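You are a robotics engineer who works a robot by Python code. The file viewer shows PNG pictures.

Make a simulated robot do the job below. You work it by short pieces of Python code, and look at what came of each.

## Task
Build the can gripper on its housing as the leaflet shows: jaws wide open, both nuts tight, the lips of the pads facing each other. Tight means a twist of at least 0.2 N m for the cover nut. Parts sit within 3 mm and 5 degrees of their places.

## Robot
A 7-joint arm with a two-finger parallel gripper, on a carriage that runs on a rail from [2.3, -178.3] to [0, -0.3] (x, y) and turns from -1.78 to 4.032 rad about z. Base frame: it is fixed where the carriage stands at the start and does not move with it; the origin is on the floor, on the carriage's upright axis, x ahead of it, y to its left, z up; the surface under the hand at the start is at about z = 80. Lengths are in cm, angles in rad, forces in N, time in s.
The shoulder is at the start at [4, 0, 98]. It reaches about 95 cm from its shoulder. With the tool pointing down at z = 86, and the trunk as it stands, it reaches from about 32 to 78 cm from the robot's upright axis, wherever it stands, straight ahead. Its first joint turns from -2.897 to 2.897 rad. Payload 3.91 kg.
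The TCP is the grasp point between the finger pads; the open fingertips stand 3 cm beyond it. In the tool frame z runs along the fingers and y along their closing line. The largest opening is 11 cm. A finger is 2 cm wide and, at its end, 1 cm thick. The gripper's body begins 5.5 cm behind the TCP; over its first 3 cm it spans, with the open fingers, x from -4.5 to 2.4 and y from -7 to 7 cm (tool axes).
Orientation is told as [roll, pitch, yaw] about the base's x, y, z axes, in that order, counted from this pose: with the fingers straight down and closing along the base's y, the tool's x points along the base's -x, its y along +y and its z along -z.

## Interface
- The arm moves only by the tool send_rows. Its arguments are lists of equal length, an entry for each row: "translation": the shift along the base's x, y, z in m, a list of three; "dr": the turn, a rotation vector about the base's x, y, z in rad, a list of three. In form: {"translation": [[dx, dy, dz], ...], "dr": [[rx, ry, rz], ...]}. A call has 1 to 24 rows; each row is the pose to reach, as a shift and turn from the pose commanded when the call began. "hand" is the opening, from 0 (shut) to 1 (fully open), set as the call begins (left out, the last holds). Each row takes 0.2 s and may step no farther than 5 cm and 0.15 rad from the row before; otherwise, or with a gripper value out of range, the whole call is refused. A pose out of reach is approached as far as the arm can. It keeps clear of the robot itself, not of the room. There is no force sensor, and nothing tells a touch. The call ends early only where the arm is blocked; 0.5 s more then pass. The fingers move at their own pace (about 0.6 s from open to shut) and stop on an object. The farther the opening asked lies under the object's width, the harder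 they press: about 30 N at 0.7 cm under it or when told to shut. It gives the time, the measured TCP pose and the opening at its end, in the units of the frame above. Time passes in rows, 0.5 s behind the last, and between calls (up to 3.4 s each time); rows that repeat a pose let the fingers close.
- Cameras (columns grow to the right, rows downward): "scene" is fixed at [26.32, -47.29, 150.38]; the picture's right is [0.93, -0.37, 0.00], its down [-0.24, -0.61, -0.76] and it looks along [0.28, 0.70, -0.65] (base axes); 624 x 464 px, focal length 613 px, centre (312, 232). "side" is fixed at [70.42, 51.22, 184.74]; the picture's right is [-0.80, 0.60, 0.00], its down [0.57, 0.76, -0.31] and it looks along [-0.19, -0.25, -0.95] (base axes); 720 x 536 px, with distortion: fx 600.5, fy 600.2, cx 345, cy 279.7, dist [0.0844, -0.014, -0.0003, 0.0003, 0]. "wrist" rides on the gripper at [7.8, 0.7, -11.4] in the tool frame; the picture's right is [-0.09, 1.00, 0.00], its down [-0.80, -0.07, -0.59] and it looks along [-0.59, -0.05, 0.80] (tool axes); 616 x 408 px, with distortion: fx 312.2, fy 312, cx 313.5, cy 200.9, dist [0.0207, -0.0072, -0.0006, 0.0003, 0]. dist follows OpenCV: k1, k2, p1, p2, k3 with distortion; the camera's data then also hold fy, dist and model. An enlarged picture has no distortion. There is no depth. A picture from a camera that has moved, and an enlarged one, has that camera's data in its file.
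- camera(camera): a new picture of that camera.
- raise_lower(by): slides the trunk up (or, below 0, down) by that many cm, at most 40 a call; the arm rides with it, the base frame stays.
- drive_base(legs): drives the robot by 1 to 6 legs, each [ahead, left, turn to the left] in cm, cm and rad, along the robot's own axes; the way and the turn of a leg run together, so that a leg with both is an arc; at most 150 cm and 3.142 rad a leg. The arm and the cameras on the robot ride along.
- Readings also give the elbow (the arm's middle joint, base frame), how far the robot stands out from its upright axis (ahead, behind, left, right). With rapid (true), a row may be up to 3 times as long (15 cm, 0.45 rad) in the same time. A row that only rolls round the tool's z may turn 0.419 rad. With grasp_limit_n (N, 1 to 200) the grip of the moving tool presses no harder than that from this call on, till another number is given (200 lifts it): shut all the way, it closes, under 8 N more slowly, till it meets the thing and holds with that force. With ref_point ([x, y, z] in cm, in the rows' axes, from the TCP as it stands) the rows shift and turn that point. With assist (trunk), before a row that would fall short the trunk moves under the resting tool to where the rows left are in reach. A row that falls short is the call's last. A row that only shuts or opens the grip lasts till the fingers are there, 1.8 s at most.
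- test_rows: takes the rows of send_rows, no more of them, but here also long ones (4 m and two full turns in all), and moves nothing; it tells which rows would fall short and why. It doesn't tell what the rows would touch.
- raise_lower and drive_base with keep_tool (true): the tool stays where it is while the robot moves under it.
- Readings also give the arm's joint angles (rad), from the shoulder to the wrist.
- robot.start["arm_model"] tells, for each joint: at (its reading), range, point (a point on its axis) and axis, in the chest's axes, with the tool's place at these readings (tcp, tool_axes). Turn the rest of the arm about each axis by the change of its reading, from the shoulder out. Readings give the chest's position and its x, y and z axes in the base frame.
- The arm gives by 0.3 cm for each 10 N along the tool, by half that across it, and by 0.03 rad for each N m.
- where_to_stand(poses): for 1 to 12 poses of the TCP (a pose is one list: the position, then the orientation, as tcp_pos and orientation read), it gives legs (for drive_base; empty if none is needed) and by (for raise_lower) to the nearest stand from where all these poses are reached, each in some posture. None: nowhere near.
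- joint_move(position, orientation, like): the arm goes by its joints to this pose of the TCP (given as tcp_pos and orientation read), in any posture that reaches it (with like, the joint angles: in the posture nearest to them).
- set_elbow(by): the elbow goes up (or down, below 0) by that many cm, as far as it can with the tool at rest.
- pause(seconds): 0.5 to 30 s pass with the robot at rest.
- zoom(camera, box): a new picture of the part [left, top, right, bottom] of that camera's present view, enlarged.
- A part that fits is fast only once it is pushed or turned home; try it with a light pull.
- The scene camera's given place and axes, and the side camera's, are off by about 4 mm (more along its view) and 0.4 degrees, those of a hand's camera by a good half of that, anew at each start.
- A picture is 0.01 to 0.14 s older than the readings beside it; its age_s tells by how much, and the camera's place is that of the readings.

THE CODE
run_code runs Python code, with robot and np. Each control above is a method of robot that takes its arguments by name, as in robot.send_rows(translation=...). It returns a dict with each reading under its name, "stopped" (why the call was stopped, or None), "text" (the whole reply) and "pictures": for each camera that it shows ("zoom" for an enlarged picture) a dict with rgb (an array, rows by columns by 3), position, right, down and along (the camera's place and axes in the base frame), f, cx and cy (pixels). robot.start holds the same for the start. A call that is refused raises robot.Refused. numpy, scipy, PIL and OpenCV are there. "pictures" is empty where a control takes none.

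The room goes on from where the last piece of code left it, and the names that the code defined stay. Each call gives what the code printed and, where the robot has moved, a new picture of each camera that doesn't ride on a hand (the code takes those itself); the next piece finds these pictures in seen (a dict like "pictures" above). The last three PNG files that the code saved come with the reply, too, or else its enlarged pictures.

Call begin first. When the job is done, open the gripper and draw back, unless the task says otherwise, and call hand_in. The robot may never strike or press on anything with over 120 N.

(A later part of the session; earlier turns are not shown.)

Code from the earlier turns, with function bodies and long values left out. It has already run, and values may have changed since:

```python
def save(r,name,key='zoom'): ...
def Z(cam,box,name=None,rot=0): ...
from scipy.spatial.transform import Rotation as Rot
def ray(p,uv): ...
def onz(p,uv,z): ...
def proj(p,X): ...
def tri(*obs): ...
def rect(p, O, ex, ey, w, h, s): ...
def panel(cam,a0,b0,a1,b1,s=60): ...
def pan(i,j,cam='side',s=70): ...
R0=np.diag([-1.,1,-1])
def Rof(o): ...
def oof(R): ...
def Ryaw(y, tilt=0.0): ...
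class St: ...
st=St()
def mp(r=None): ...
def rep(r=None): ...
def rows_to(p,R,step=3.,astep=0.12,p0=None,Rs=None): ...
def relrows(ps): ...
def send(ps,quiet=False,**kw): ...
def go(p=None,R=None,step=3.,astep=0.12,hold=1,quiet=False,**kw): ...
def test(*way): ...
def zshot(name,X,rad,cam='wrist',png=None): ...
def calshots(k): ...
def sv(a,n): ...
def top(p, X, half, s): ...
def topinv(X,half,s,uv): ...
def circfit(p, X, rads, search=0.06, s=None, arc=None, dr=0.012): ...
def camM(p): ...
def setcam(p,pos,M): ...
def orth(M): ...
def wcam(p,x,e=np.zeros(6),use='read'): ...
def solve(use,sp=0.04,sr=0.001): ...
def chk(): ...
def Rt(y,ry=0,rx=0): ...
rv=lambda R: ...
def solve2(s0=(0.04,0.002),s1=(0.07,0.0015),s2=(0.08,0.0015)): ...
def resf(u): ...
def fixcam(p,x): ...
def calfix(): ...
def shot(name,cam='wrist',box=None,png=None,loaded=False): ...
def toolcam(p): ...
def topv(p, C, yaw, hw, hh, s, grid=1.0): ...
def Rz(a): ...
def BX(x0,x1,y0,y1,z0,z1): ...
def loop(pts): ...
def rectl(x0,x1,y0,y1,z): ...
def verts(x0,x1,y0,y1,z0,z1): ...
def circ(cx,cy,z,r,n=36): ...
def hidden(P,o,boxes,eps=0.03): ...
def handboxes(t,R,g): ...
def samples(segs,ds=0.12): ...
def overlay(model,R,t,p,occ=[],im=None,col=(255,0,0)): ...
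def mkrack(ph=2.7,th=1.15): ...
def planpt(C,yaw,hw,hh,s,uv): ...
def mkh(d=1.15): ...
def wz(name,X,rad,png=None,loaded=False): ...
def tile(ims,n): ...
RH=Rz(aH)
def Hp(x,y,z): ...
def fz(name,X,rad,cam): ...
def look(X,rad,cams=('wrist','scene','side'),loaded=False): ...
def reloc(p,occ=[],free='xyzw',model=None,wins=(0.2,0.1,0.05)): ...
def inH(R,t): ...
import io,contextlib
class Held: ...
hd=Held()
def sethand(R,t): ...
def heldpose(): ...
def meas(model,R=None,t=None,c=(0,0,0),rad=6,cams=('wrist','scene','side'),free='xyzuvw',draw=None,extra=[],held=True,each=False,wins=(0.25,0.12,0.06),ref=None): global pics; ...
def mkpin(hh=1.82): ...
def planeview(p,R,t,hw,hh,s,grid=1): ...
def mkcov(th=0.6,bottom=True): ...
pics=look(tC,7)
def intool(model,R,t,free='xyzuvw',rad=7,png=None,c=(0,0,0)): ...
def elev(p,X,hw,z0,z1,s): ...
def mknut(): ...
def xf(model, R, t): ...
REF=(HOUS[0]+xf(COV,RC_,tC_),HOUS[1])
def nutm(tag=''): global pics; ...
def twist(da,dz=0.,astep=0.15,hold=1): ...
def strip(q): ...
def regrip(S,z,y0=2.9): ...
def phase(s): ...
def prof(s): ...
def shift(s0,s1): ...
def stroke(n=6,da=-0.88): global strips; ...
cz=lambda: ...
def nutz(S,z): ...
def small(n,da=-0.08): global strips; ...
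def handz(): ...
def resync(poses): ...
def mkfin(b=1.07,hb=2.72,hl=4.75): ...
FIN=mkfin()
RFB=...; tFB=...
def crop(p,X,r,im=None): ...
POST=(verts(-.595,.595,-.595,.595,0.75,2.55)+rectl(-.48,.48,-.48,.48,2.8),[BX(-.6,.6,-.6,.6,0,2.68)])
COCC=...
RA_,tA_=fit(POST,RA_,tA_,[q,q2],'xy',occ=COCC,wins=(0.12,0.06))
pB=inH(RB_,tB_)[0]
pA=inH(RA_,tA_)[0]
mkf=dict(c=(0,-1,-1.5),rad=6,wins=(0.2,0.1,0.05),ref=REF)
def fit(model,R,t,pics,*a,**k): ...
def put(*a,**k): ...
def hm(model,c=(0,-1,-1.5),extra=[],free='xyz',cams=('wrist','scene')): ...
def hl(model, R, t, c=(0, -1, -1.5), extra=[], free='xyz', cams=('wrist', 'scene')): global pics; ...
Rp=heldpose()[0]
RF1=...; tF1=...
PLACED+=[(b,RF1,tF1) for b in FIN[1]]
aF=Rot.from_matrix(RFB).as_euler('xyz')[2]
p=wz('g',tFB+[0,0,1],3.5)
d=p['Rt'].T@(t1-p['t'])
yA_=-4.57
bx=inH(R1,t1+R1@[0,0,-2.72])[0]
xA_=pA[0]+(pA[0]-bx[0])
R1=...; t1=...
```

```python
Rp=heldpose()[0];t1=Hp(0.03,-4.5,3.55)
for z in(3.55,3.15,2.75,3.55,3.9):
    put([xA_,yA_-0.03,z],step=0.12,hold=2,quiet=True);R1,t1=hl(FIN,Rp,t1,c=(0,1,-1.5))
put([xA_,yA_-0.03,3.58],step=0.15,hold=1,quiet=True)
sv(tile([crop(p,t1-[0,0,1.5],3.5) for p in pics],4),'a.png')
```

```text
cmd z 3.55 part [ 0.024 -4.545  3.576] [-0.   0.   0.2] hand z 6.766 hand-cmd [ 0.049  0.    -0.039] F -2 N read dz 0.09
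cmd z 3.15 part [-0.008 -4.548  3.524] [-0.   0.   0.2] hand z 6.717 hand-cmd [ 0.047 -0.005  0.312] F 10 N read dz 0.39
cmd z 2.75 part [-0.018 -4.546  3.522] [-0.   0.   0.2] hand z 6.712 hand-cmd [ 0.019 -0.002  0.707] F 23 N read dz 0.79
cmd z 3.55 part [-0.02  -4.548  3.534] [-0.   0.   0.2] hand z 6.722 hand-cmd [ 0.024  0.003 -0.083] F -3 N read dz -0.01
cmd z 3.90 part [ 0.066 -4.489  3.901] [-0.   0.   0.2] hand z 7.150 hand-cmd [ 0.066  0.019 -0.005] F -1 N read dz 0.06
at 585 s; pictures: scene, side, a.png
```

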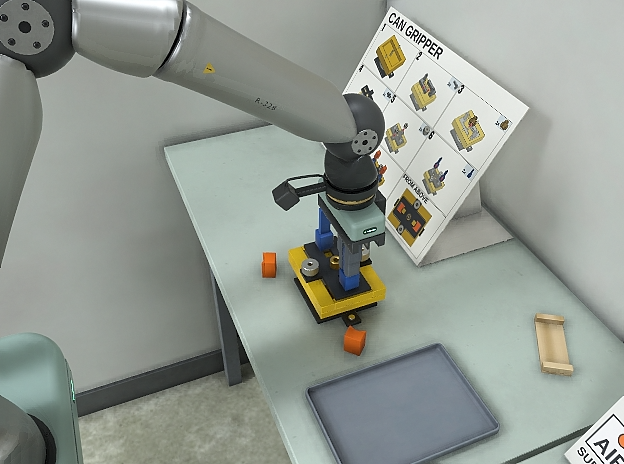

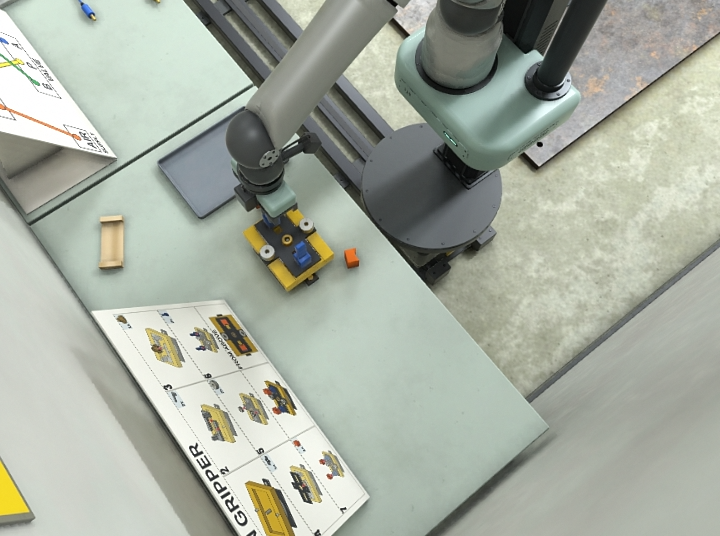

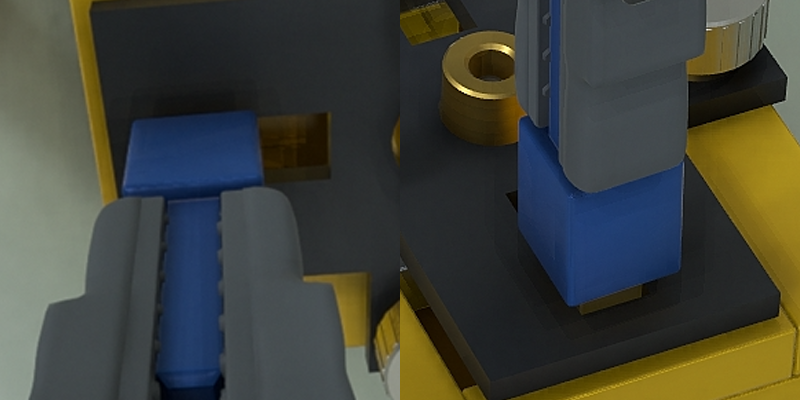

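```python
t1=Hp(0.03,-4.55,3.53)
for z in(3.3,3.0,2.65,3.45,3.57,3.67):
    put([xA_,yA_-0.03,z],step=0.1,hold=2,quiet=True);R1,t1=hl(FIN,Rp,t1,c=(0,1,-1.5))
put([xA_,yA_-0.03,3.45],step=0.15,hold=1,quiet=True)
sv(tile([crop(p,t1-[0,0,1.5],3.5) for p in pics],4),'a.png')
```

```text
cmd z 3.30 part [ 0.042 -4.53   3.501] [-0.   0.   0.2] hand z 6.705 hand-cmd [0.067 0.02  0.15 ] F 4 N read dz 0.25
cmd z 3.00 part [ 0.042 -4.529  3.483] [-0.   0.   0.2] hand z 6.682 hand-cmd [0.062 0.012 0.427] F 14 N read dz 0.54
cmd z 2.65 part [ 0.061 -4.503  3.434] [-0.   0.   0.2] hand z 6.671 hand-cmd [0.061 0.007 0.766] F 25 N read dz 0.87
cmd z 3.45 part [ 0.045 -4.54   3.507] [-0.   0.   0.2] hand z 6.705 hand-cmd [0.072 0.016 0.001] F -1 N read dz 0.10
cmd z 3.57 part [ 0.048 -4.54   3.611] [-0.   0.   0.2] hand z 6.811 hand-cmd [ 0.074  0.014 -0.014] F -1 N read dz 0.03
cmd z 3.67 part [ 0.049 -4.538  3.716] [-0.   0.   0.2] hand z 6.911 hand-cmd [ 0.077  0.014 -0.014] F -1 N read dz 0.05
at 593 s; pictures: scene, side, a.png
```

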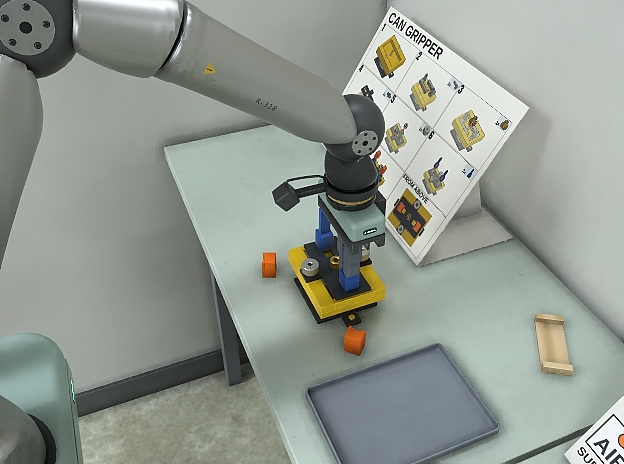

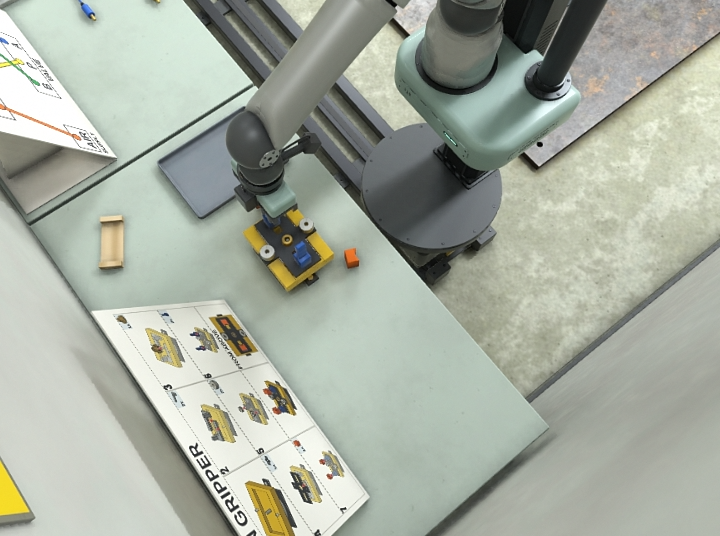

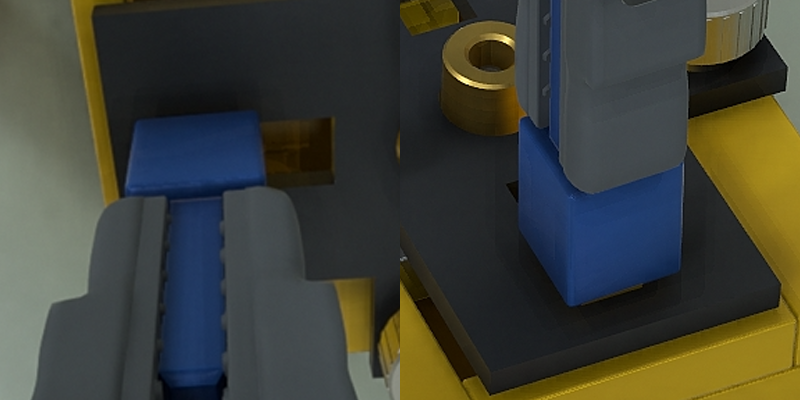

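```python
put([xA_,yA_-0.03,5.9],step=0.3,hold=3,quiet=True)
R1,t1=hm(FIN,c=(0,1,-1.5),free='xyzv')
q=fz('q',Hp(0,-4.6,2),3,'scene');q2=fz('q2',Hp(0,-4.6,2),3,'side')
R2,t2=fit(POST,RA_,tA_,[q,q2],'xy',occ=COCC+[(b,R1,t1) for b in FIN[1]],wins=(0.12,0.06));print('post',inH(R2,t2))
sv(tile([crop(p,t1-[0,0,2.5],3.5) for p in pics+[q2]],4),'a.png')
```

```text
cmd [ 0.02 -4.6   5.9 ] part [ 0.056 -4.492  5.815] [0.002 0.11  0.2  ] hand-cmd [ 0.05   0.012 -0.074] [-0.003 -0.     0.004] read dz 0.02
fit t [54.289  7.796 85.36 ] rpy [0.    0.    0.906] n 35 med 0.004 sd [0.042 0.087]
post (array([-0.358, -5.328, -0.05 ]), array([0.   , 0.   , 0.206]))
at 595 s; pictures: scene, side, a.png
```

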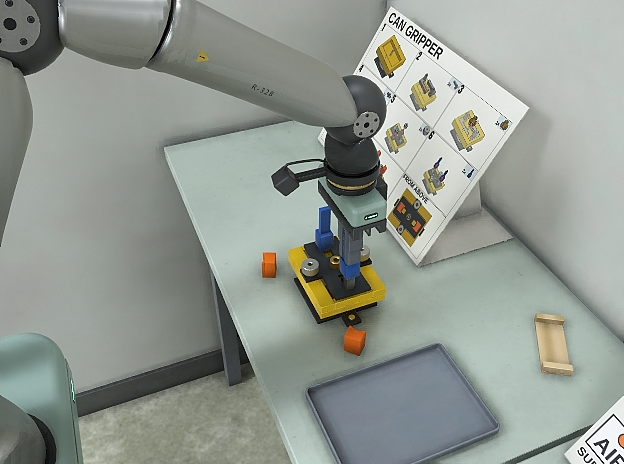

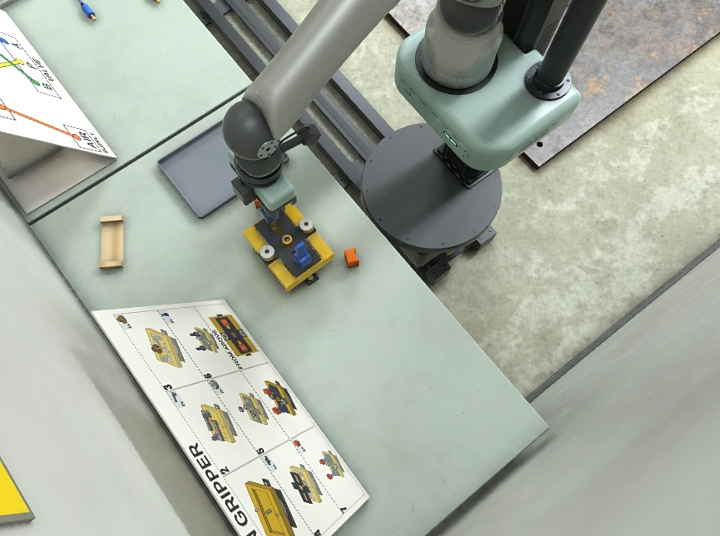

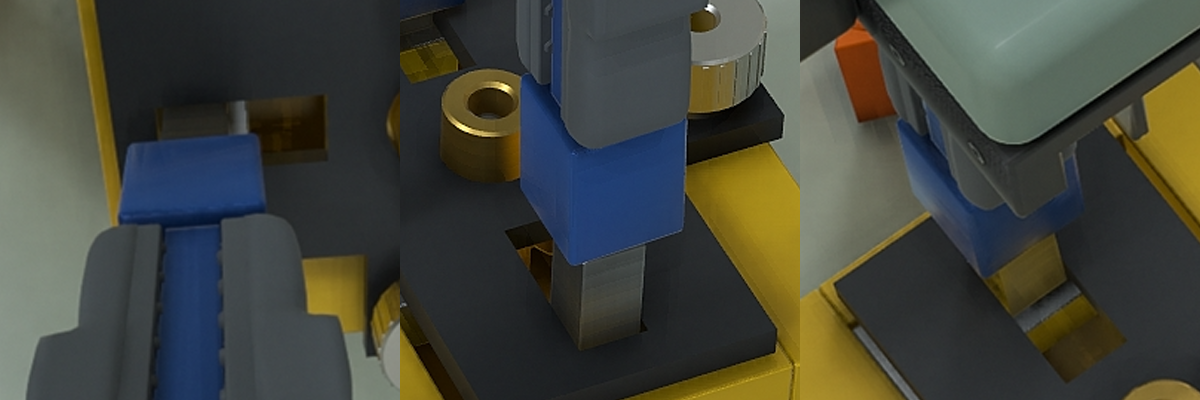

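```python
xA_=0.0
for z in(5.2,3.8):
    put([xA_,yA_-0.03,z],step=0.2,hold=2,quiet=True);R1,t1=hm(FIN,c=(0,1,-1.5))
t1=Hp(0.03,-4.55,3.53)
for z in(3.5,3.3,3.0,2.7,3.45,3.62):
    put([xA_,yA_-0.03,z],step=0.1,hold=2,quiet=True);R1,t1=hl(FIN,Rp,t1,c=(0,1,-1.5))
sv(tile([crop(p,t1-[0,0,1.5],3.5) for p in pics],4),'a.png')
```

```text
cmd [-0.  -4.6  5.2] part [ 0.057 -4.5    5.193] [-0.   0.   0.2] hand-cmd [ 0.086 -0.    -0.004] [-0.001  0.     0.005] read dz 0.14
cmd [-0.  -4.6  3.8] part [ 0.001 -4.514  3.887] [-0.   0.   0.2] hand-cmd [0.051 0.036 0.031] [-0.001  0.     0.004] read dz 0.19
cmd z 3.50 part [ 0.005 -4.51   3.566] [-0.   0.   0.2] hand z 6.766 hand-cmd [0.053 0.041 0.011] F -0 N read dz 0.11
cmd z 3.30 part [-0.034 -4.529  3.523] [-0.   0.   0.2] hand z 6.718 hand-cmd [0.018 0.025 0.163] F 5 N read dz 0.26
cmd z 3.00 part [-0.035 -4.529  3.522] [-0.   0.   0.2] hand z 6.715 hand-cmd [0.018 0.023 0.46 ] F 15 N read dz 0.56
cmd z 2.70 part [-0.023 -4.535  3.521] [-0.   0.   0.2] hand z 6.705 hand-cmd [0.037 0.015 0.75 ] F 24 N read dz 0.84
cmd z 3.45 part [-0.027 -4.533  3.528] [-0.   0.   0.2] hand z 6.700 hand-cmd [ 0.041  0.01  -0.005] F -1 N read dz 0.10
cmd z 3.62 part [-0.028 -4.531  3.53 ] [-0.   0.   0.2] hand z 6.704 hand-cmd [ 0.037  0.017 -0.17 ] F -6 N read dz -0.07
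at 606 s; pictures: scene, side, a.png
```

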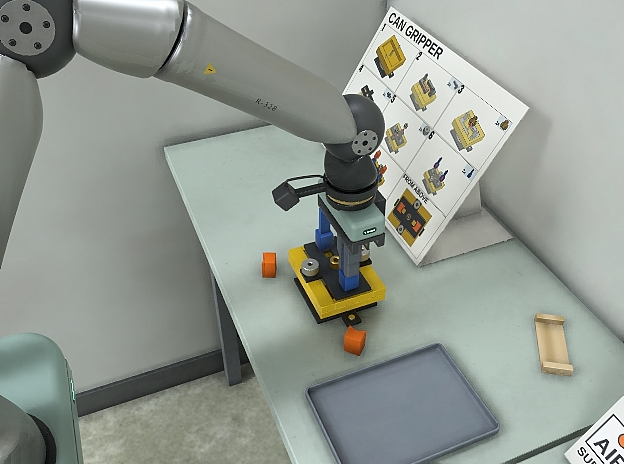

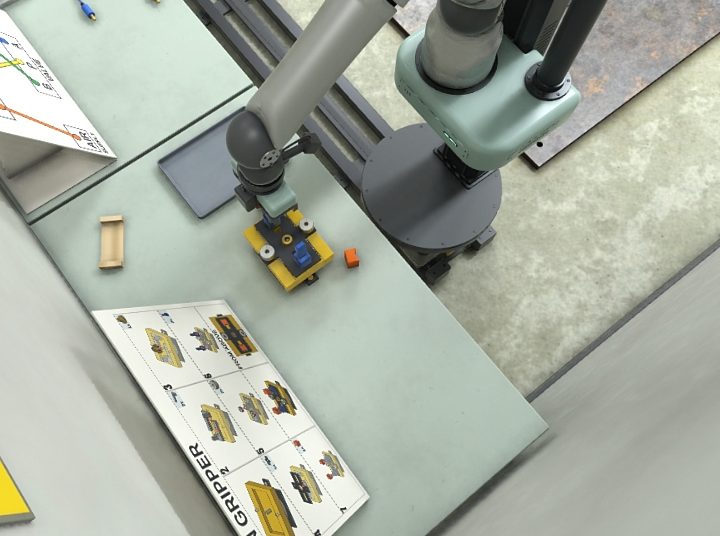

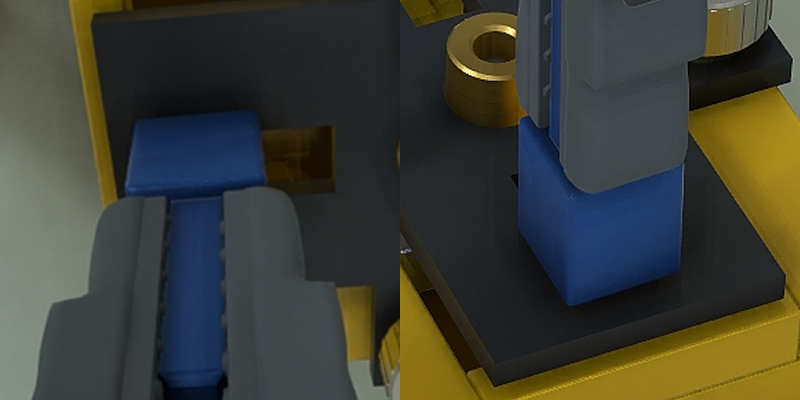

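```python
put([xA_,yA_-0.03,3.45],step=0.1,hold=1,quiet=True)
go(hand=0.18,hold=4)
go(st.p+[0,0,6.5],step=1.5,hold=1)
go([62,-2,100],Ryaw(0),hand=0.8,hold=1)
q=zshot('q',Hp(0,0,4),7,'scene');q2=zshot('q2',Hp(0,0,4),7,'side')
RF1,tF1=fit(FIN,RH,Hp(0.07,4.6,3.53),[q,q2],'xyzw',occ=COCC,wins=(0.15,0.08,0.05));print(inH(RF1,tF1))
RF2,tF2=fit(FIN,RH,Hp(0.0,-4.58,3.53),[q,q2],'xyzw',occ=COCC,wins=(0.15,0.08,0.05));print(inH(RF2,tF2))
PLACED=COCC+[(b,R_,t_) for b in FIN[1] for R_,t_ in((RF1,tF1),(RF2,tF2))]
PA0=np.array([46.6,21.3,83.2]);PB0=np.array([52.6,1.9,83.2]);ds={}
for n,X in(('A',PA0),('B',PB0)):
    for cam in('side','scene'): ds[n+cam]=zshot('p'+n+cam,X-[0,0,1.5],3,cam)
sv(tile([crop(ds[n+c],X-[0,0,1.5],2.8) for n,X in(('A',PA0),('B',PB0)) for c in('side','scene')],4),'a.png')
sv(tile([q['rgb'],q2['rgb']],2),'b.png')
```

```text
t607.9 pos [54.32  8.51 92.21] ori [-0.001 -0.031  0.017] gap 2.0 | err [-0.146 -0.081  0.095] [-0.001  0.     0.001] | None
t609.3 pos [54.53  8.61 98.77] ori [-0.001 -0.031  0.017] gap 2.0 | err [0.064 0.019 0.155] [-0.001  0.     0.001] | None
t610.9 pos [ 61.91  -2.21 100.01] ori [ 0.002 -0.001  0.   ] gap 8.82 | err [-0.09 -0.21  0.01] [ 0.002 -0.001  0.   ] | None
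fit t [54.605 17.756 88.966] rpy [0.    0.    0.039] n 606 med 0.012 sd [0.007 0.008 0.012 0.01 ]
(array([0.08 , 4.627, 3.556]), array([ 0.   ,  0.   , -0.661]))
fit t [54.66   8.56  88.952] rpy [0.    0.    1.448] n 586 med 0.013 sd [0.007 0.01  0.014 0.013]
(array([ 0.022, -4.569,  3.542]), array([0.   , 0.   , 0.748]))
at 611 s; pictures: scene, side, a.png, b.png
```

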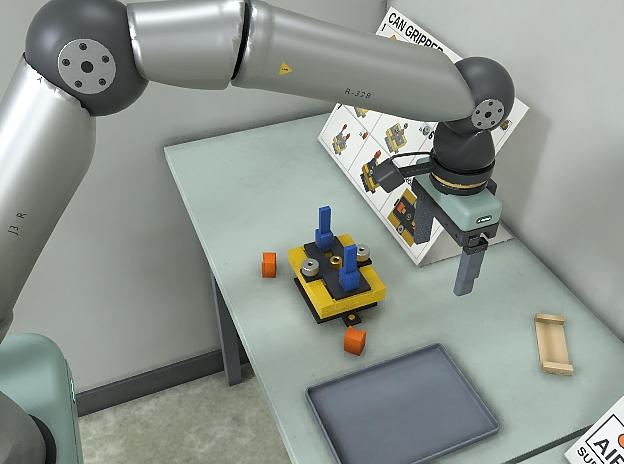

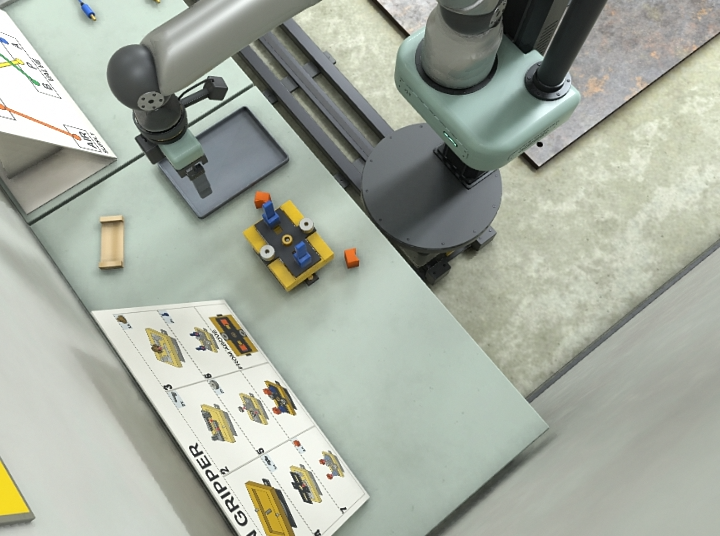

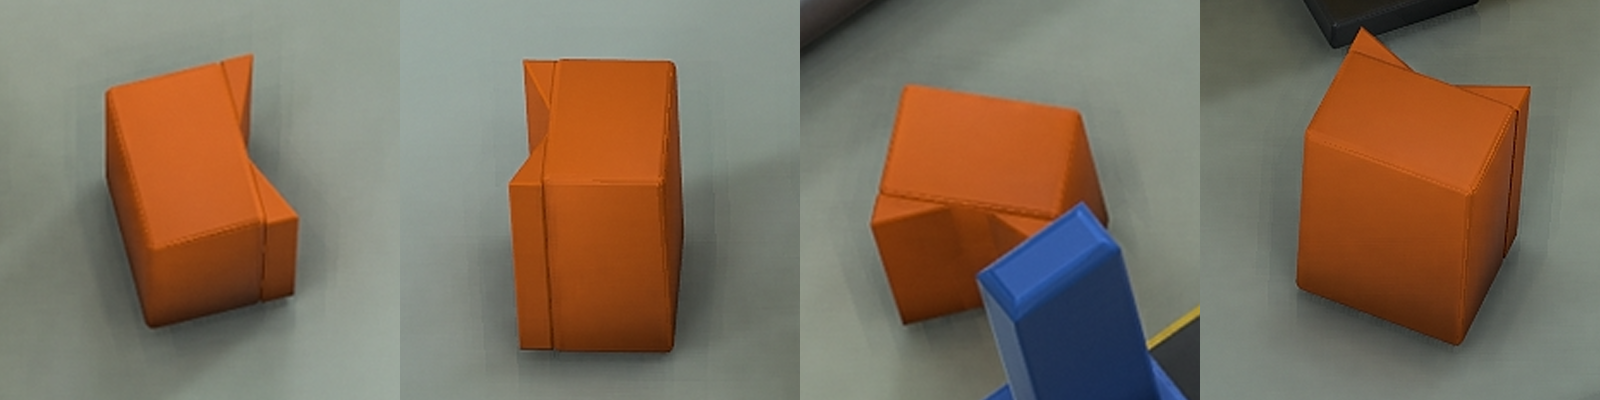

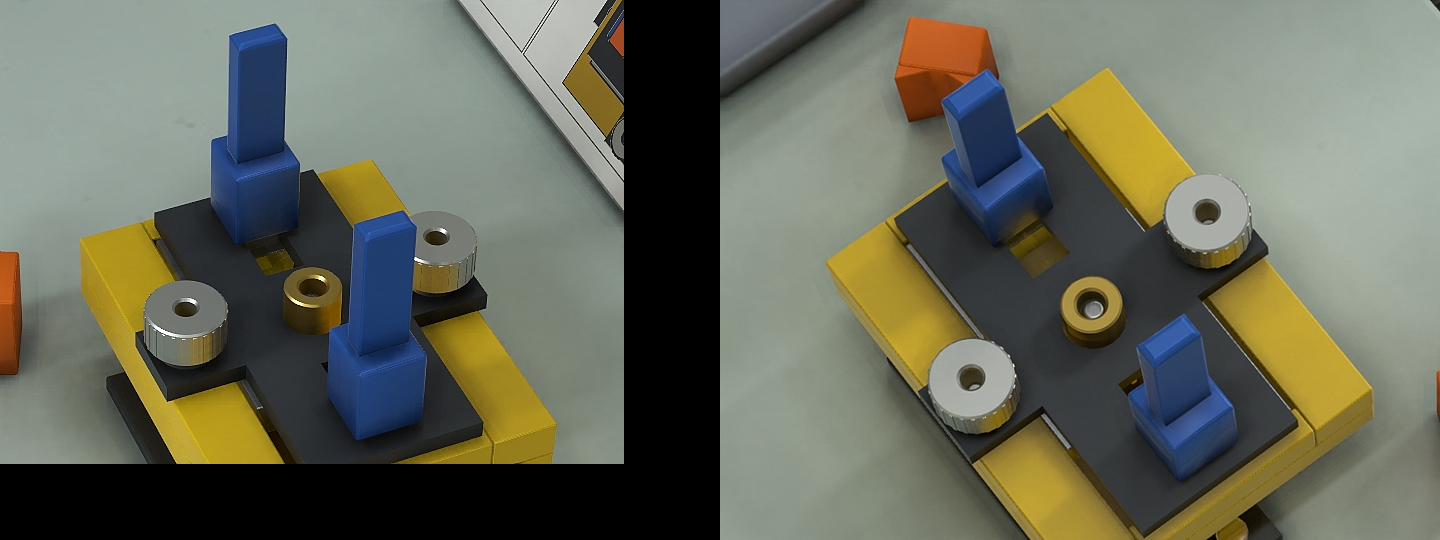

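```python
def uncrop(p,X,r,uv):
    c=proj(p,X);h=r*p['f']/np.linalg.norm(np.array(X)-p['position']);return c+(np.array(uv,float)-200)*h/200
def tc(n,X,a,b): return tri((ds[n+'side'],uncrop(ds[n+'side'],X-[0,0,1.5],2.8,a)),(ds[n+'scene'],uncrop(ds[n+'scene'],X-[0,0,1.5],2.8,b)))
L1,e1=tc('A',PA0,(252,55),(110,183));L2,e2=tc('A',PA0,(298,216),(124,60));print(L1,e1,L2,e2,np.linalg.norm(L1-L2))
L3,e=tc('B',PB0,(71,222),(330,87));print(L3,e)
d=L2-L1;aa=np.arctan2(d[1],d[0]);print(np.degrees(aa))
zt=(L1[2]+L2[2])/2
cA=(L1+L2)/2+1.25*np.array([np.sin(aa),-np.cos(aa),0])
ims=[topv(ds['A'+k],cA,aa,2,2,100,grid=0.5) for k in('side','scene')]+[topv(ds['B'+k],[52.6,1.9,zt],np.radians(-46),2,2,100,grid=0.5) for k in('side','scene')]
sv(tile(ims,4),'a.png');print(cA)
```

```text
[45.095 20.488 83.279] [0.002, 0.002] [46.045 22.759 83.293] [0.007, 0.007] 2.4619910985414815
[54.457  1.876 83.294] [0.002, 0.002]
67.30495818915817
[46.723 21.141 83.286]
at 611 s; pictures: a.png
```

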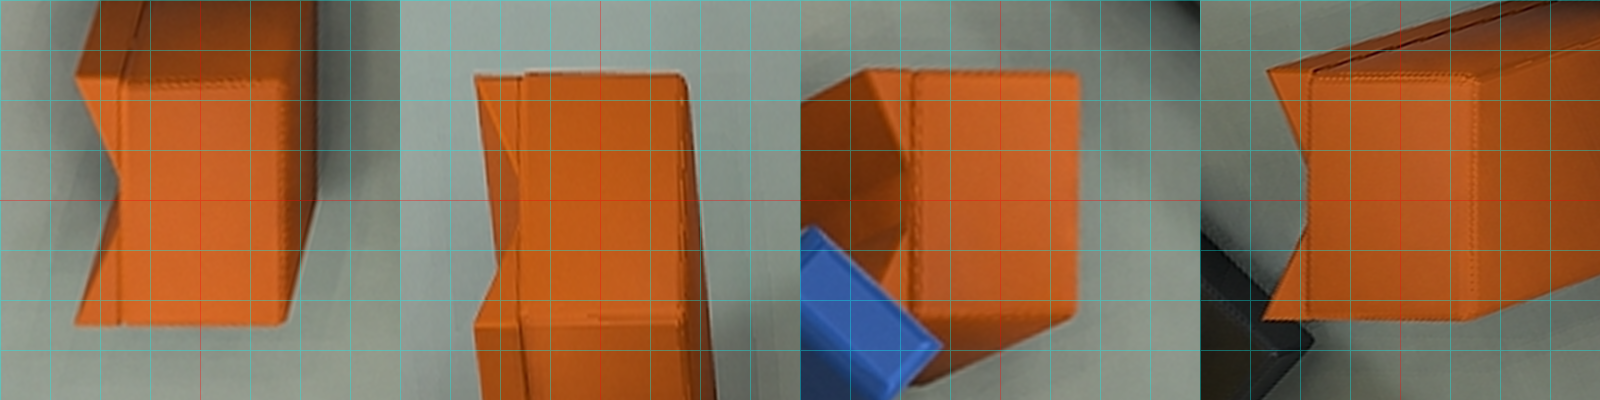

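```python
def mkpad(h=3.29):
    a,b,l=1.235,0.83,1.27
    def outl(z): 
        p=[[-a,l],[-a,-b],[a,-b],[a,l],[0.28,b],[-0.28,b]];return loop([q+[z] for q in p])
    s=outl(-0.01)+outl(-h+0.01)+[(np.array([x,l,-h+.1]),np.array([x,l,-.1])) for x in(-a,a)]+[(np.array([x,-b+.02,-h+.1]),np.array([x,-b+.02,-.1])) for x in(-a+.02,a-.02)]
    return s,[BX(-a,a,-b,b,-h,0)]+[BX(min(s_*x,s_*a),max(s_*x,s_*a),0,y,-h,0) for s_ in(-1,1) for x,y in((0.6,0.98),(0.9,1.11),(1.1,1.21))]
PAD=mkpad()
RPA,tPA=fit(PAD,Rz(aa),[46.75,21.13,83.29],[ds['Aside'],ds['Ascene']],'xyzw',wins=(0.12,0.06))
RPB,tPB=fit(PAD,Rz(np.radians(-47)),[52.68,1.92,83.29],[ds['Bside'],ds['Bscene']],'xyzw',occ=PLACED,wins=(0.12,0.06))
aP=Rot.from_matrix(RPA).as_euler('xyz')[2]
gp=tPA+RPA@[0,0.1,0]
go([55,5,101],hold=0,quiet=True)
go([gp[0],gp[1],101],Ryaw(aP-np.pi/2),hand=0.35,hold=0)
go([gp[0],gp[1],89],step=2,hold=2)
p=wz('g',tPA-[0,0,1],3.5);R1,t1=fit(PAD,RPA,tPA,[p],'xyw',wins=(0.2,0.1,0.05));d=p['Rt'].T@(t1-p['t']);print('in tool',d)
a=overlay(PAD,R1,t1,p)
go(st.p+st.R@[d[0]+0.1,d[1],d[2]-0.6],step=1.2,hold=2)
p=wz('g',tPA-[0,0,1],3.5);R1,t1=fit(PAD,RPA,tPA,[p],'xyw',wins=(0.2,0.1,0.05));d=p['Rt'].T@(t1-p['t']);print('in tool',d)
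sv(tile([a,overlay(PAD,R1,t1,p)],2),'a.png')
```

```text
fit t [46.738 21.124 83.332] rpy [ 0.     0.    67.056] n 407 med 0.014 sd [0.008 0.008 0.013 0.006]
fit t [52.685  1.916 83.326] rpy [  0.      0.    -47.067] n 312 med 0.007 sd [0.006 0.009 0.013 0.007]
t613.9 pos [ 46.58  21.1  101.04] ori [ 0.006 -0.003 -0.403] gap 3.89 | err [-0.066 -0.063  0.04 ] [ 0.004 -0.005 -0.003] | None
t615.6 pos [46.66 21.19 89.05] ori [ 0.005 -0.001 -0.401] gap 3.89 | err [0.014 0.027 0.05 ] [ 0.004 -0.003 -0.001] | None
fit t [46.751 21.146 83.332] rpy [ 0.     0.    67.047] n 148 med 0.008 sd [0.012 0.011 0.01 ]
in tool [-0.113  0.027  5.693]
t617.0 pos [46.68 21.07 84.  ] ori [ 0.005 -0.001 -0.401] gap 3.89 | err [ 0.012 -0.113  0.093] [ 0.004 -0.003 -0.001] | None
fit t [46.717 21.16  83.332] rpy [ 0.     0.    67.259] n 144 med 0.006 sd [0.011 0.009 0.009]
in tool [-0.048  0.053  0.605]
at 617 s; pictures: scene, side, a.png
```

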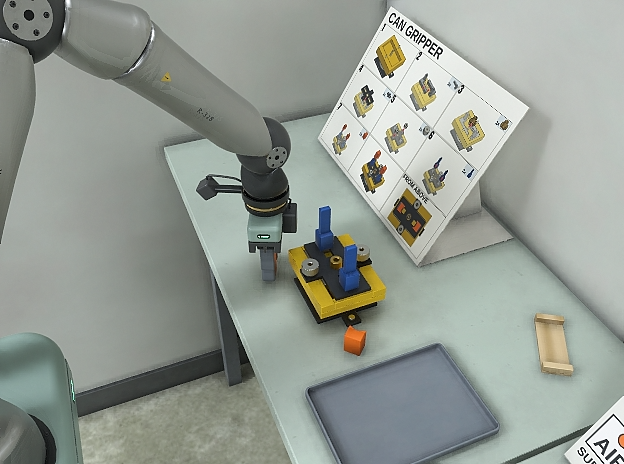

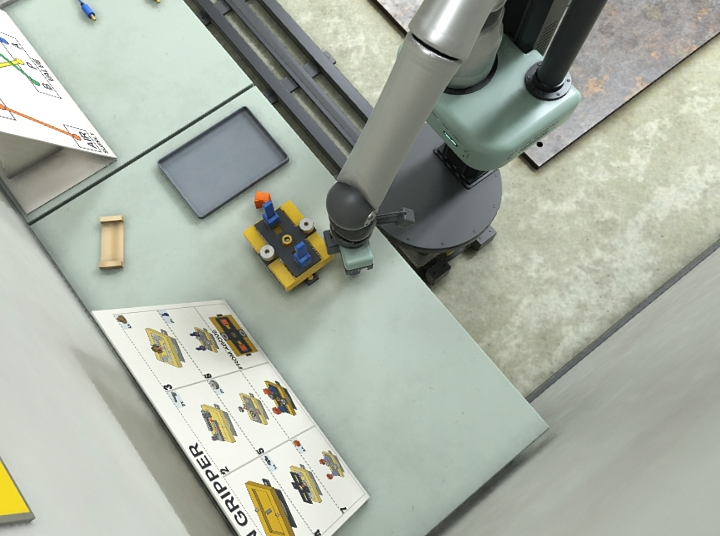

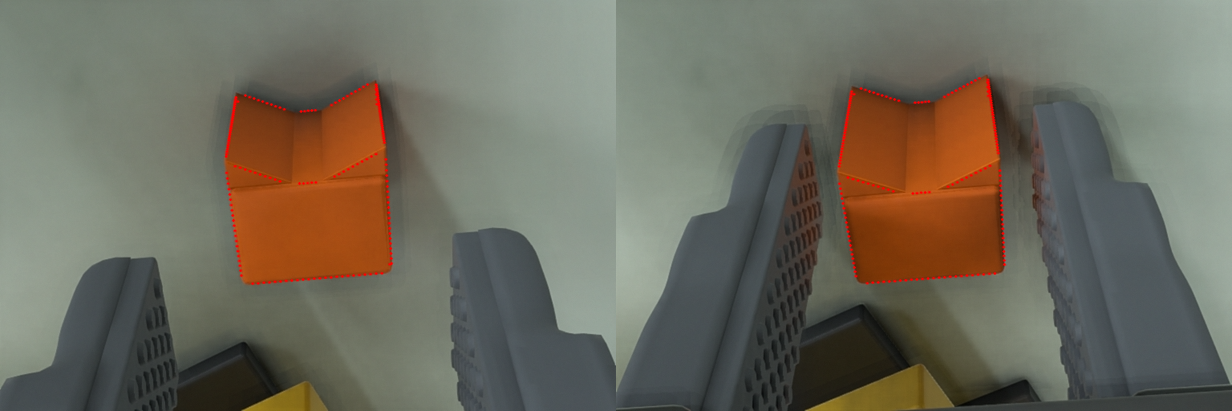

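```python
PAD=mkpad(3.31)
go(st.p+st.R@[-0.05,0.05,0],hold=1,quiet=True);go(hand=0,hold=5)
hd.R,hd.t=intool(PAD,R1,t1,free='xyw',rad=3.5,c=(0,0,-1))
hd.R=st.R.T@Rz(oof(st.R)[2]+np.pi/2)
go(st.p+[0,0,1.5],step=0.5,hold=0)
go([46.5,21.2,101],step=2.5,hold=0)
f1=inH(RF1,tF1)[0];f2=inH(RF2,tF2)[0]
put([f1[0],f1[1],14.5],np.pi,step=2.5,hold=0)
put([f1[0],f1[1],12.1],np.pi,step=1,hold=2)
mkp=dict(c=(0,0,-5),rad=7.5,wins=(0.2,0.1,0.05),ref=REF,cams=('wrist','scene','side'))
R1,t1=meas(PAD,each=True,held=False,**mkp);print('bottom',inH(R1,t1+R1@[0,0,-3.3])[0],'blade',f1,'in tool',pics[0]['Rt'].T@(t1-pics[0]['t']))
R2,t2=fit(FIN,RF1,tF1,pics,'xyuv',occ=COCC+[(b,R1,t1) for b in PAD[1]],wins=(0.12,0.06));print('blade top',inH(R2,t2+R2@[0,0,4.75]))
sv(tile([overlay(FIN,R2,t2,p,[(b,R1,t1) for b in PAD[1]],overlay(PAD,R1,t1,p),(0,255,0)) for p in pics[:2]],2),'a.png')
```

```text
t619.2 pos [46.65 21.16 84.02] ori [ 0.005 -0.001 -0.401] gap 2.46 | err [-0.084 -0.049  0.113] [ 0.004 -0.003 -0.001] | None
fit t [46.787 21.175 83.332] rpy [ 0.     0.    66.966] n 112 med 0.011 sd [0.018 0.028 0.018]
  in tool [-0.078  0.013  0.6  ] [-179.95    -0.249   90.046]
t620.2 pos [46.88 21.18 85.47] ori [ 0.005 -0.001 -0.401] gap 2.46 | err [ 0.146 -0.029  0.063] [ 0.004 -0.003 -0.001] | None
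t622.0 pos [ 46.53  21.04 101.14] ori [ 0.005 -0.001 -0.401] gap 2.46 | err [ 0.03 -0.16  0.14] [ 0.004 -0.003 -0.001] | None
t625.9 pos [ 54.69  17.59 100.58] ori [ 0.    -0.001  1.576] gap 2.46 | err [ 0.071 -0.088  0.07 ] [ 0.001  0.    -0.007] | None
t626.9 pos [54.76 17.56 98.25] ori [0.001 0.001 1.586] gap 2.46 | err [ 0.141 -0.118  0.14 ] [-0.001  0.001  0.003] | None
hand-cmd [0.037 0.018 0.036] [-0.     0.001  0.006]
fit t [54.656 17.717 97.58 ] rpy [  -0.715    0.605 -179.962] n 224 med 0.007 sd [0.018 0.029 0.027 0.009 0.008 0.013]
in housing [ 0.13   4.588 12.17 ] [ -0.715   0.605 179.338]
fit t [54.645 17.725 97.58 ] rpy [  -0.715    0.605 -179.281] n 115 med 0.007 sd [0.022 0.012 0.016]
fit t [54.66  17.708 97.58 ] rpy [ -0.715   0.605 179.687] n 111 med 0.006 sd [0.022 0.018 0.015]
fit: nothing visible
bottom [0.166 4.629 8.87 ] blade [0.08  4.627 3.556] in tool [-0.021 -0.001  0.566]
fit t [54.602 17.765 88.966] rpy [-0.095  0.213  0.04 ] n 693 med 0.011 sd [0.006 0.01  0.007 0.003]
blade top (array([0.095, 4.644, 8.306]), array([-0.095,  0.213, -0.66 ]))
at 627 s; pictures: scene, side, a.png
```

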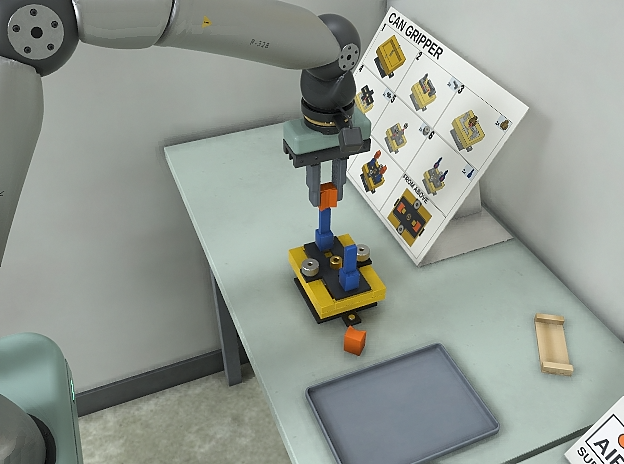

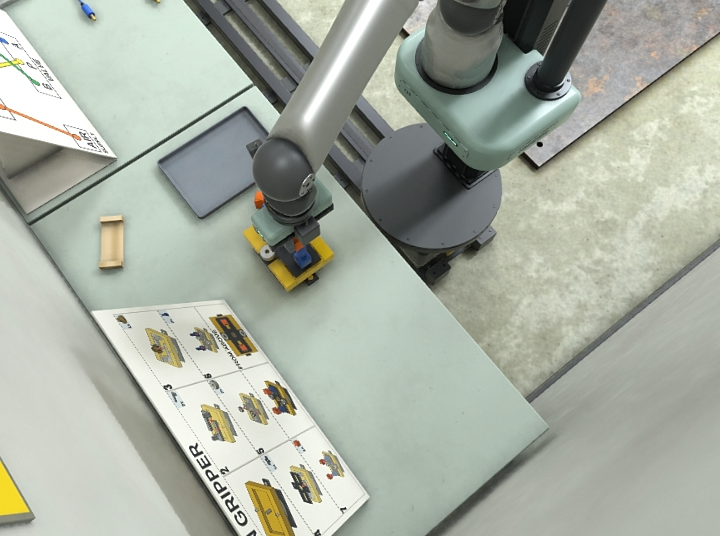

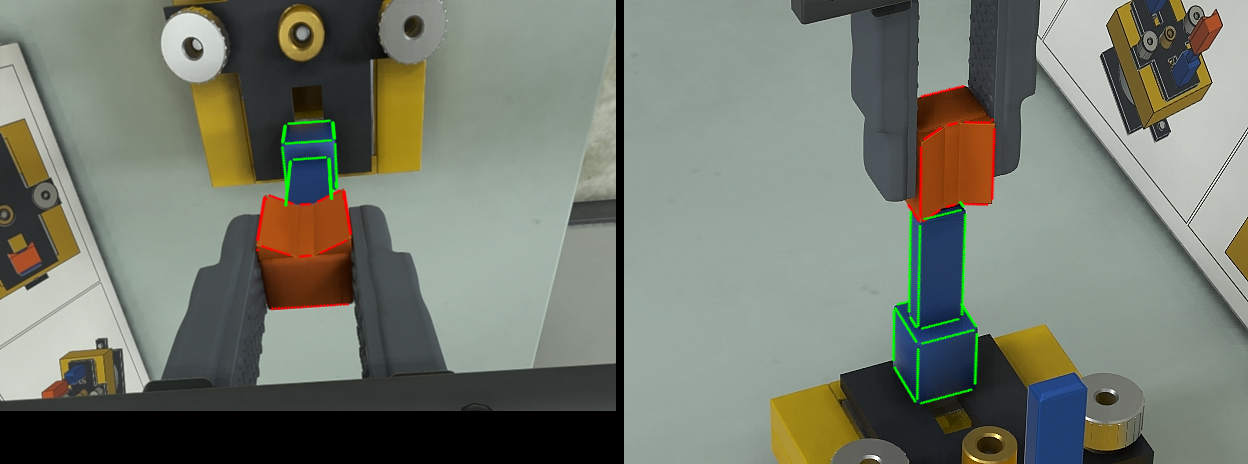

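```python
Rp=heldpose()[0];sethand(Rp,t1+[0.01,0.04,-0.03])
def padslide(x,y,zs,stop=4):
    global t1
    for z in zs:
        put([x,y,z],step=0.2,hold=2,quiet=True);Rp,tp=heldpose()
        R1,t1=hl(PAD,Rp,np.r_[tp[:2],max(tp[2],mp()[0][2]+tp[2]-st.p[2]-0.1)],c=(0,0,-4))
        if (pics[0]['t'][2]-st.p[2])/0.03>stop: return z
zc=padslide(0.095,4.64,(11.8,11.3,10.5,9.7,9.3,9.1,8.9,8.7,8.5),stop=5)
sv(tile([p['rgb'] for p in pics],2),'a.png')
```

```text
cmd z 11.80 part [ 0.013  4.608 11.805] [  0.   0. 180.] hand z 12.347 hand-cmd [-0.031  0.01  -0.014] F -1 N read dz 0.01
cmd z 11.30 part [ 0.042  4.621 11.406] [  0.   0. 180.] hand z 11.951 hand-cmd [-0.009  0.023  0.09 ] F 2 N read dz 0.12
cmd z 10.50 part [ 0.035  4.565 10.498] [  0.   0. 180.] hand z 11.043 hand-cmd [-0.015 -0.026 -0.017] F -1 N read dz 0.14
cmd z 9.70 part [0.052 4.572 9.766] [  0.   0. 180.] hand z 10.314 hand-cmd [ 0.007 -0.021  0.054] F 1 N read dz 0.08
cmd z 9.30 part [0.039 4.556 9.33 ] [  0.   0. 180.] hand z 9.855 hand-cmd [-0.001 -0.019 -0.005] F -1 N read dz 0.02
cmd z 9.10 part [-0.002  4.559  9.141] [  0.   0. 180.] hand z 9.657 hand-cmd [-0.045 -0.009 -0.004] F -1 N read dz 0.02
cmd z 8.90 part [0.016 4.572 8.908] [  0.   0. 180.] hand z 9.439 hand-cmd [-0.016 -0.011 -0.022] F -1 N read dz 0.06
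cmd z 8.70 part [0.011 4.564 8.759] [  0.   0. 180.] hand z 9.288 hand-cmd [-0.025 -0.014  0.027] F 0 N read dz 0.16
cmd z 8.50 part [0.01  4.545 8.674] [  0.   0. 180.] hand z 9.185 hand-cmd [-0.021 -0.026  0.124] F 3 N read dz 0.22
at 635 s; pictures: scene, side, a.png
```

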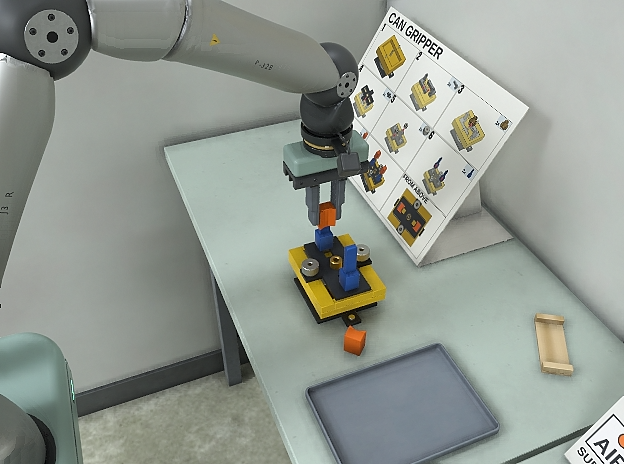

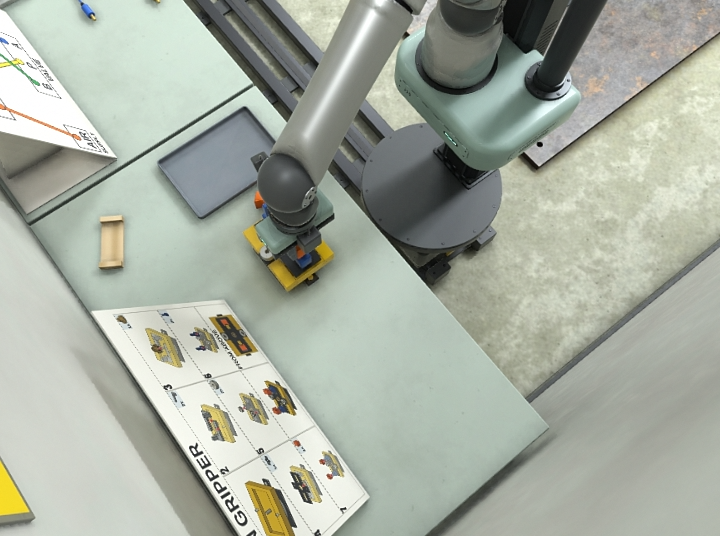

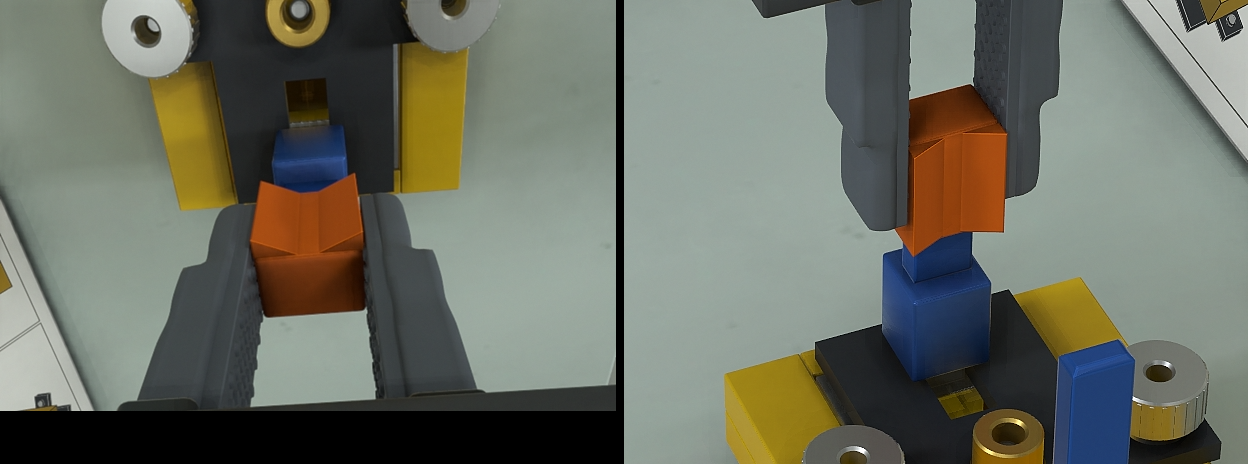

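```python
def seq(model,x,y,zs,t0,c=(0,0,-4)):
    t=t0
    for z in zs:
        put([x,y,z],step=0.1,hold=2,quiet=True);R_,t=hl(model,heldpose()[0],t,c=c)
    return t
t1=seq(PAD,0.095,4.66,(8.3,8.05,8.6,8.76),t1)
sv(tile([p['rgb'] for p in pics],2),'a.png')
```

```text
cmd z 8.30 part [0.025 4.56  8.661] [  0.   0. 180.] hand z 9.180 hand-cmd [-0.01  -0.034  0.32 ] F 10 N read dz 0.41
cmd z 8.05 part [0.043 4.575 8.652] [  0.   0. 180.] hand z 9.185 hand-cmd [ 0.001 -0.024  0.575] F 18 N read dz 0.66
cmd z 8.60 part [0.021 4.56  8.675] [  0.   0. 180.] hand z 9.182 hand-cmd [-0.014 -0.022  0.021] F 0 N read dz 0.12
cmd z 8.76 part [0.013 4.563 8.83 ] [  0.   0. 180.] hand z 9.349 hand-cmd [-0.025 -0.027  0.028] F 0 N read dz -0.08
at 640 s; pictures: scene, side, a.png
```

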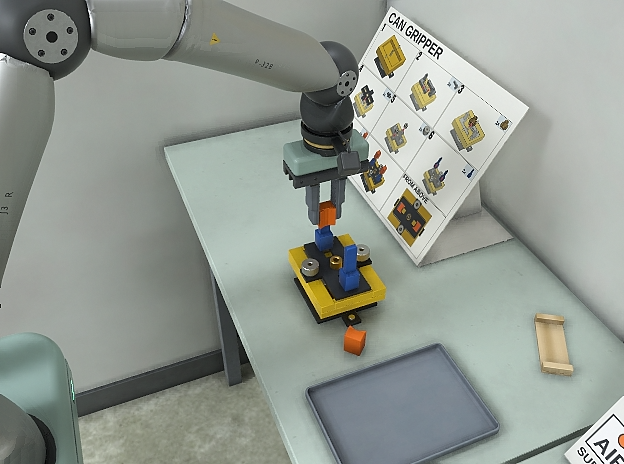

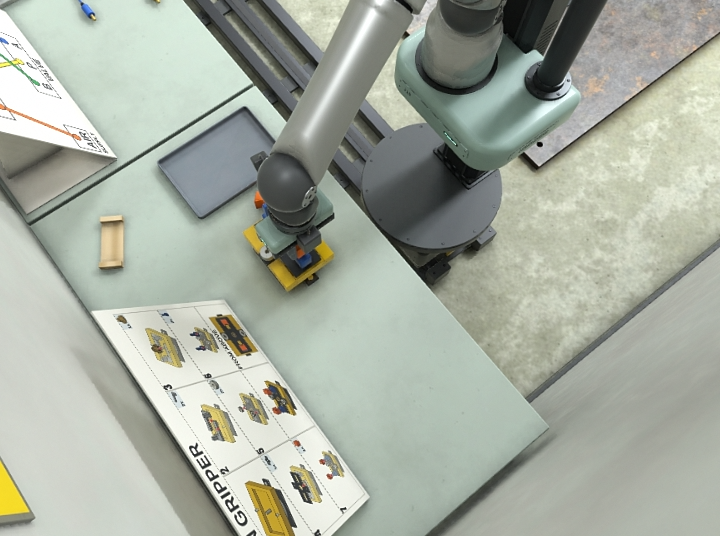

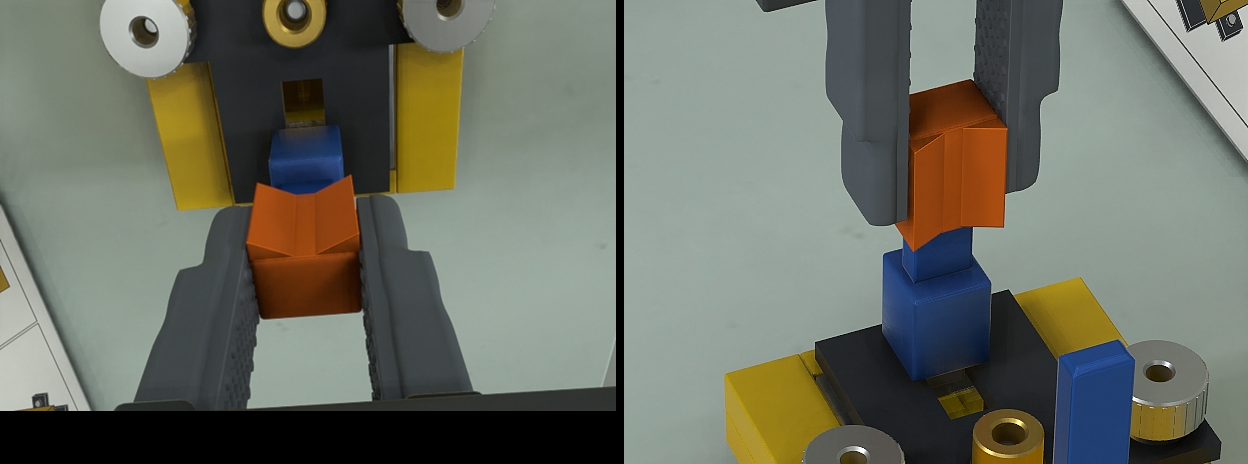

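```python
put([0.095,4.66,12.0],step=0.3,hold=3,quiet=True)
Rp,tp=heldpose();R1,t1=hl(PAD,Rp,tp,c=(0,0,-4))
R2,t2=fit(FIN,RF1,tF1,pics,'xyz',occ=COCC+[(b,R1,t1) for b in PAD[1]],wins=(0.12,0.06));print('finger',inH(R2,t2))
R2,t2=fit(FIN,RF1,tF1,pics,'xy',occ=COCC+[(b,R1,t1) for b in PAD[1]],wins=(0.12,0.06));print('finger',inH(R2,t2))
sv(tile([p['rgb'] for p in pics],2),'a.png')
```

```text
cmd z 12.00 part [ 0.033  4.582 12.017] [  0.   0. 180.] hand z 12.571 hand-cmd [-0.016 -0.037  0.01 ] F -0 N read dz 0.12
fit t [54.55  17.726 89.01 ] rpy [0.    0.    0.039] n 451 med 0.014 sd [0.008 0.019 0.031]
finger (array([0.024, 4.598, 3.6  ]), array([ 0.   ,  0.   , -0.661]))
fit t [54.558 17.745 88.966] rpy [0.    0.    0.039] n 450 med 0.013 sd [0.007 0.013]
finger (array([0.032, 4.617, 3.556]), array([ 0.   ,  0.   , -0.661]))
at 643 s; pictures: scene, side, a.png
```

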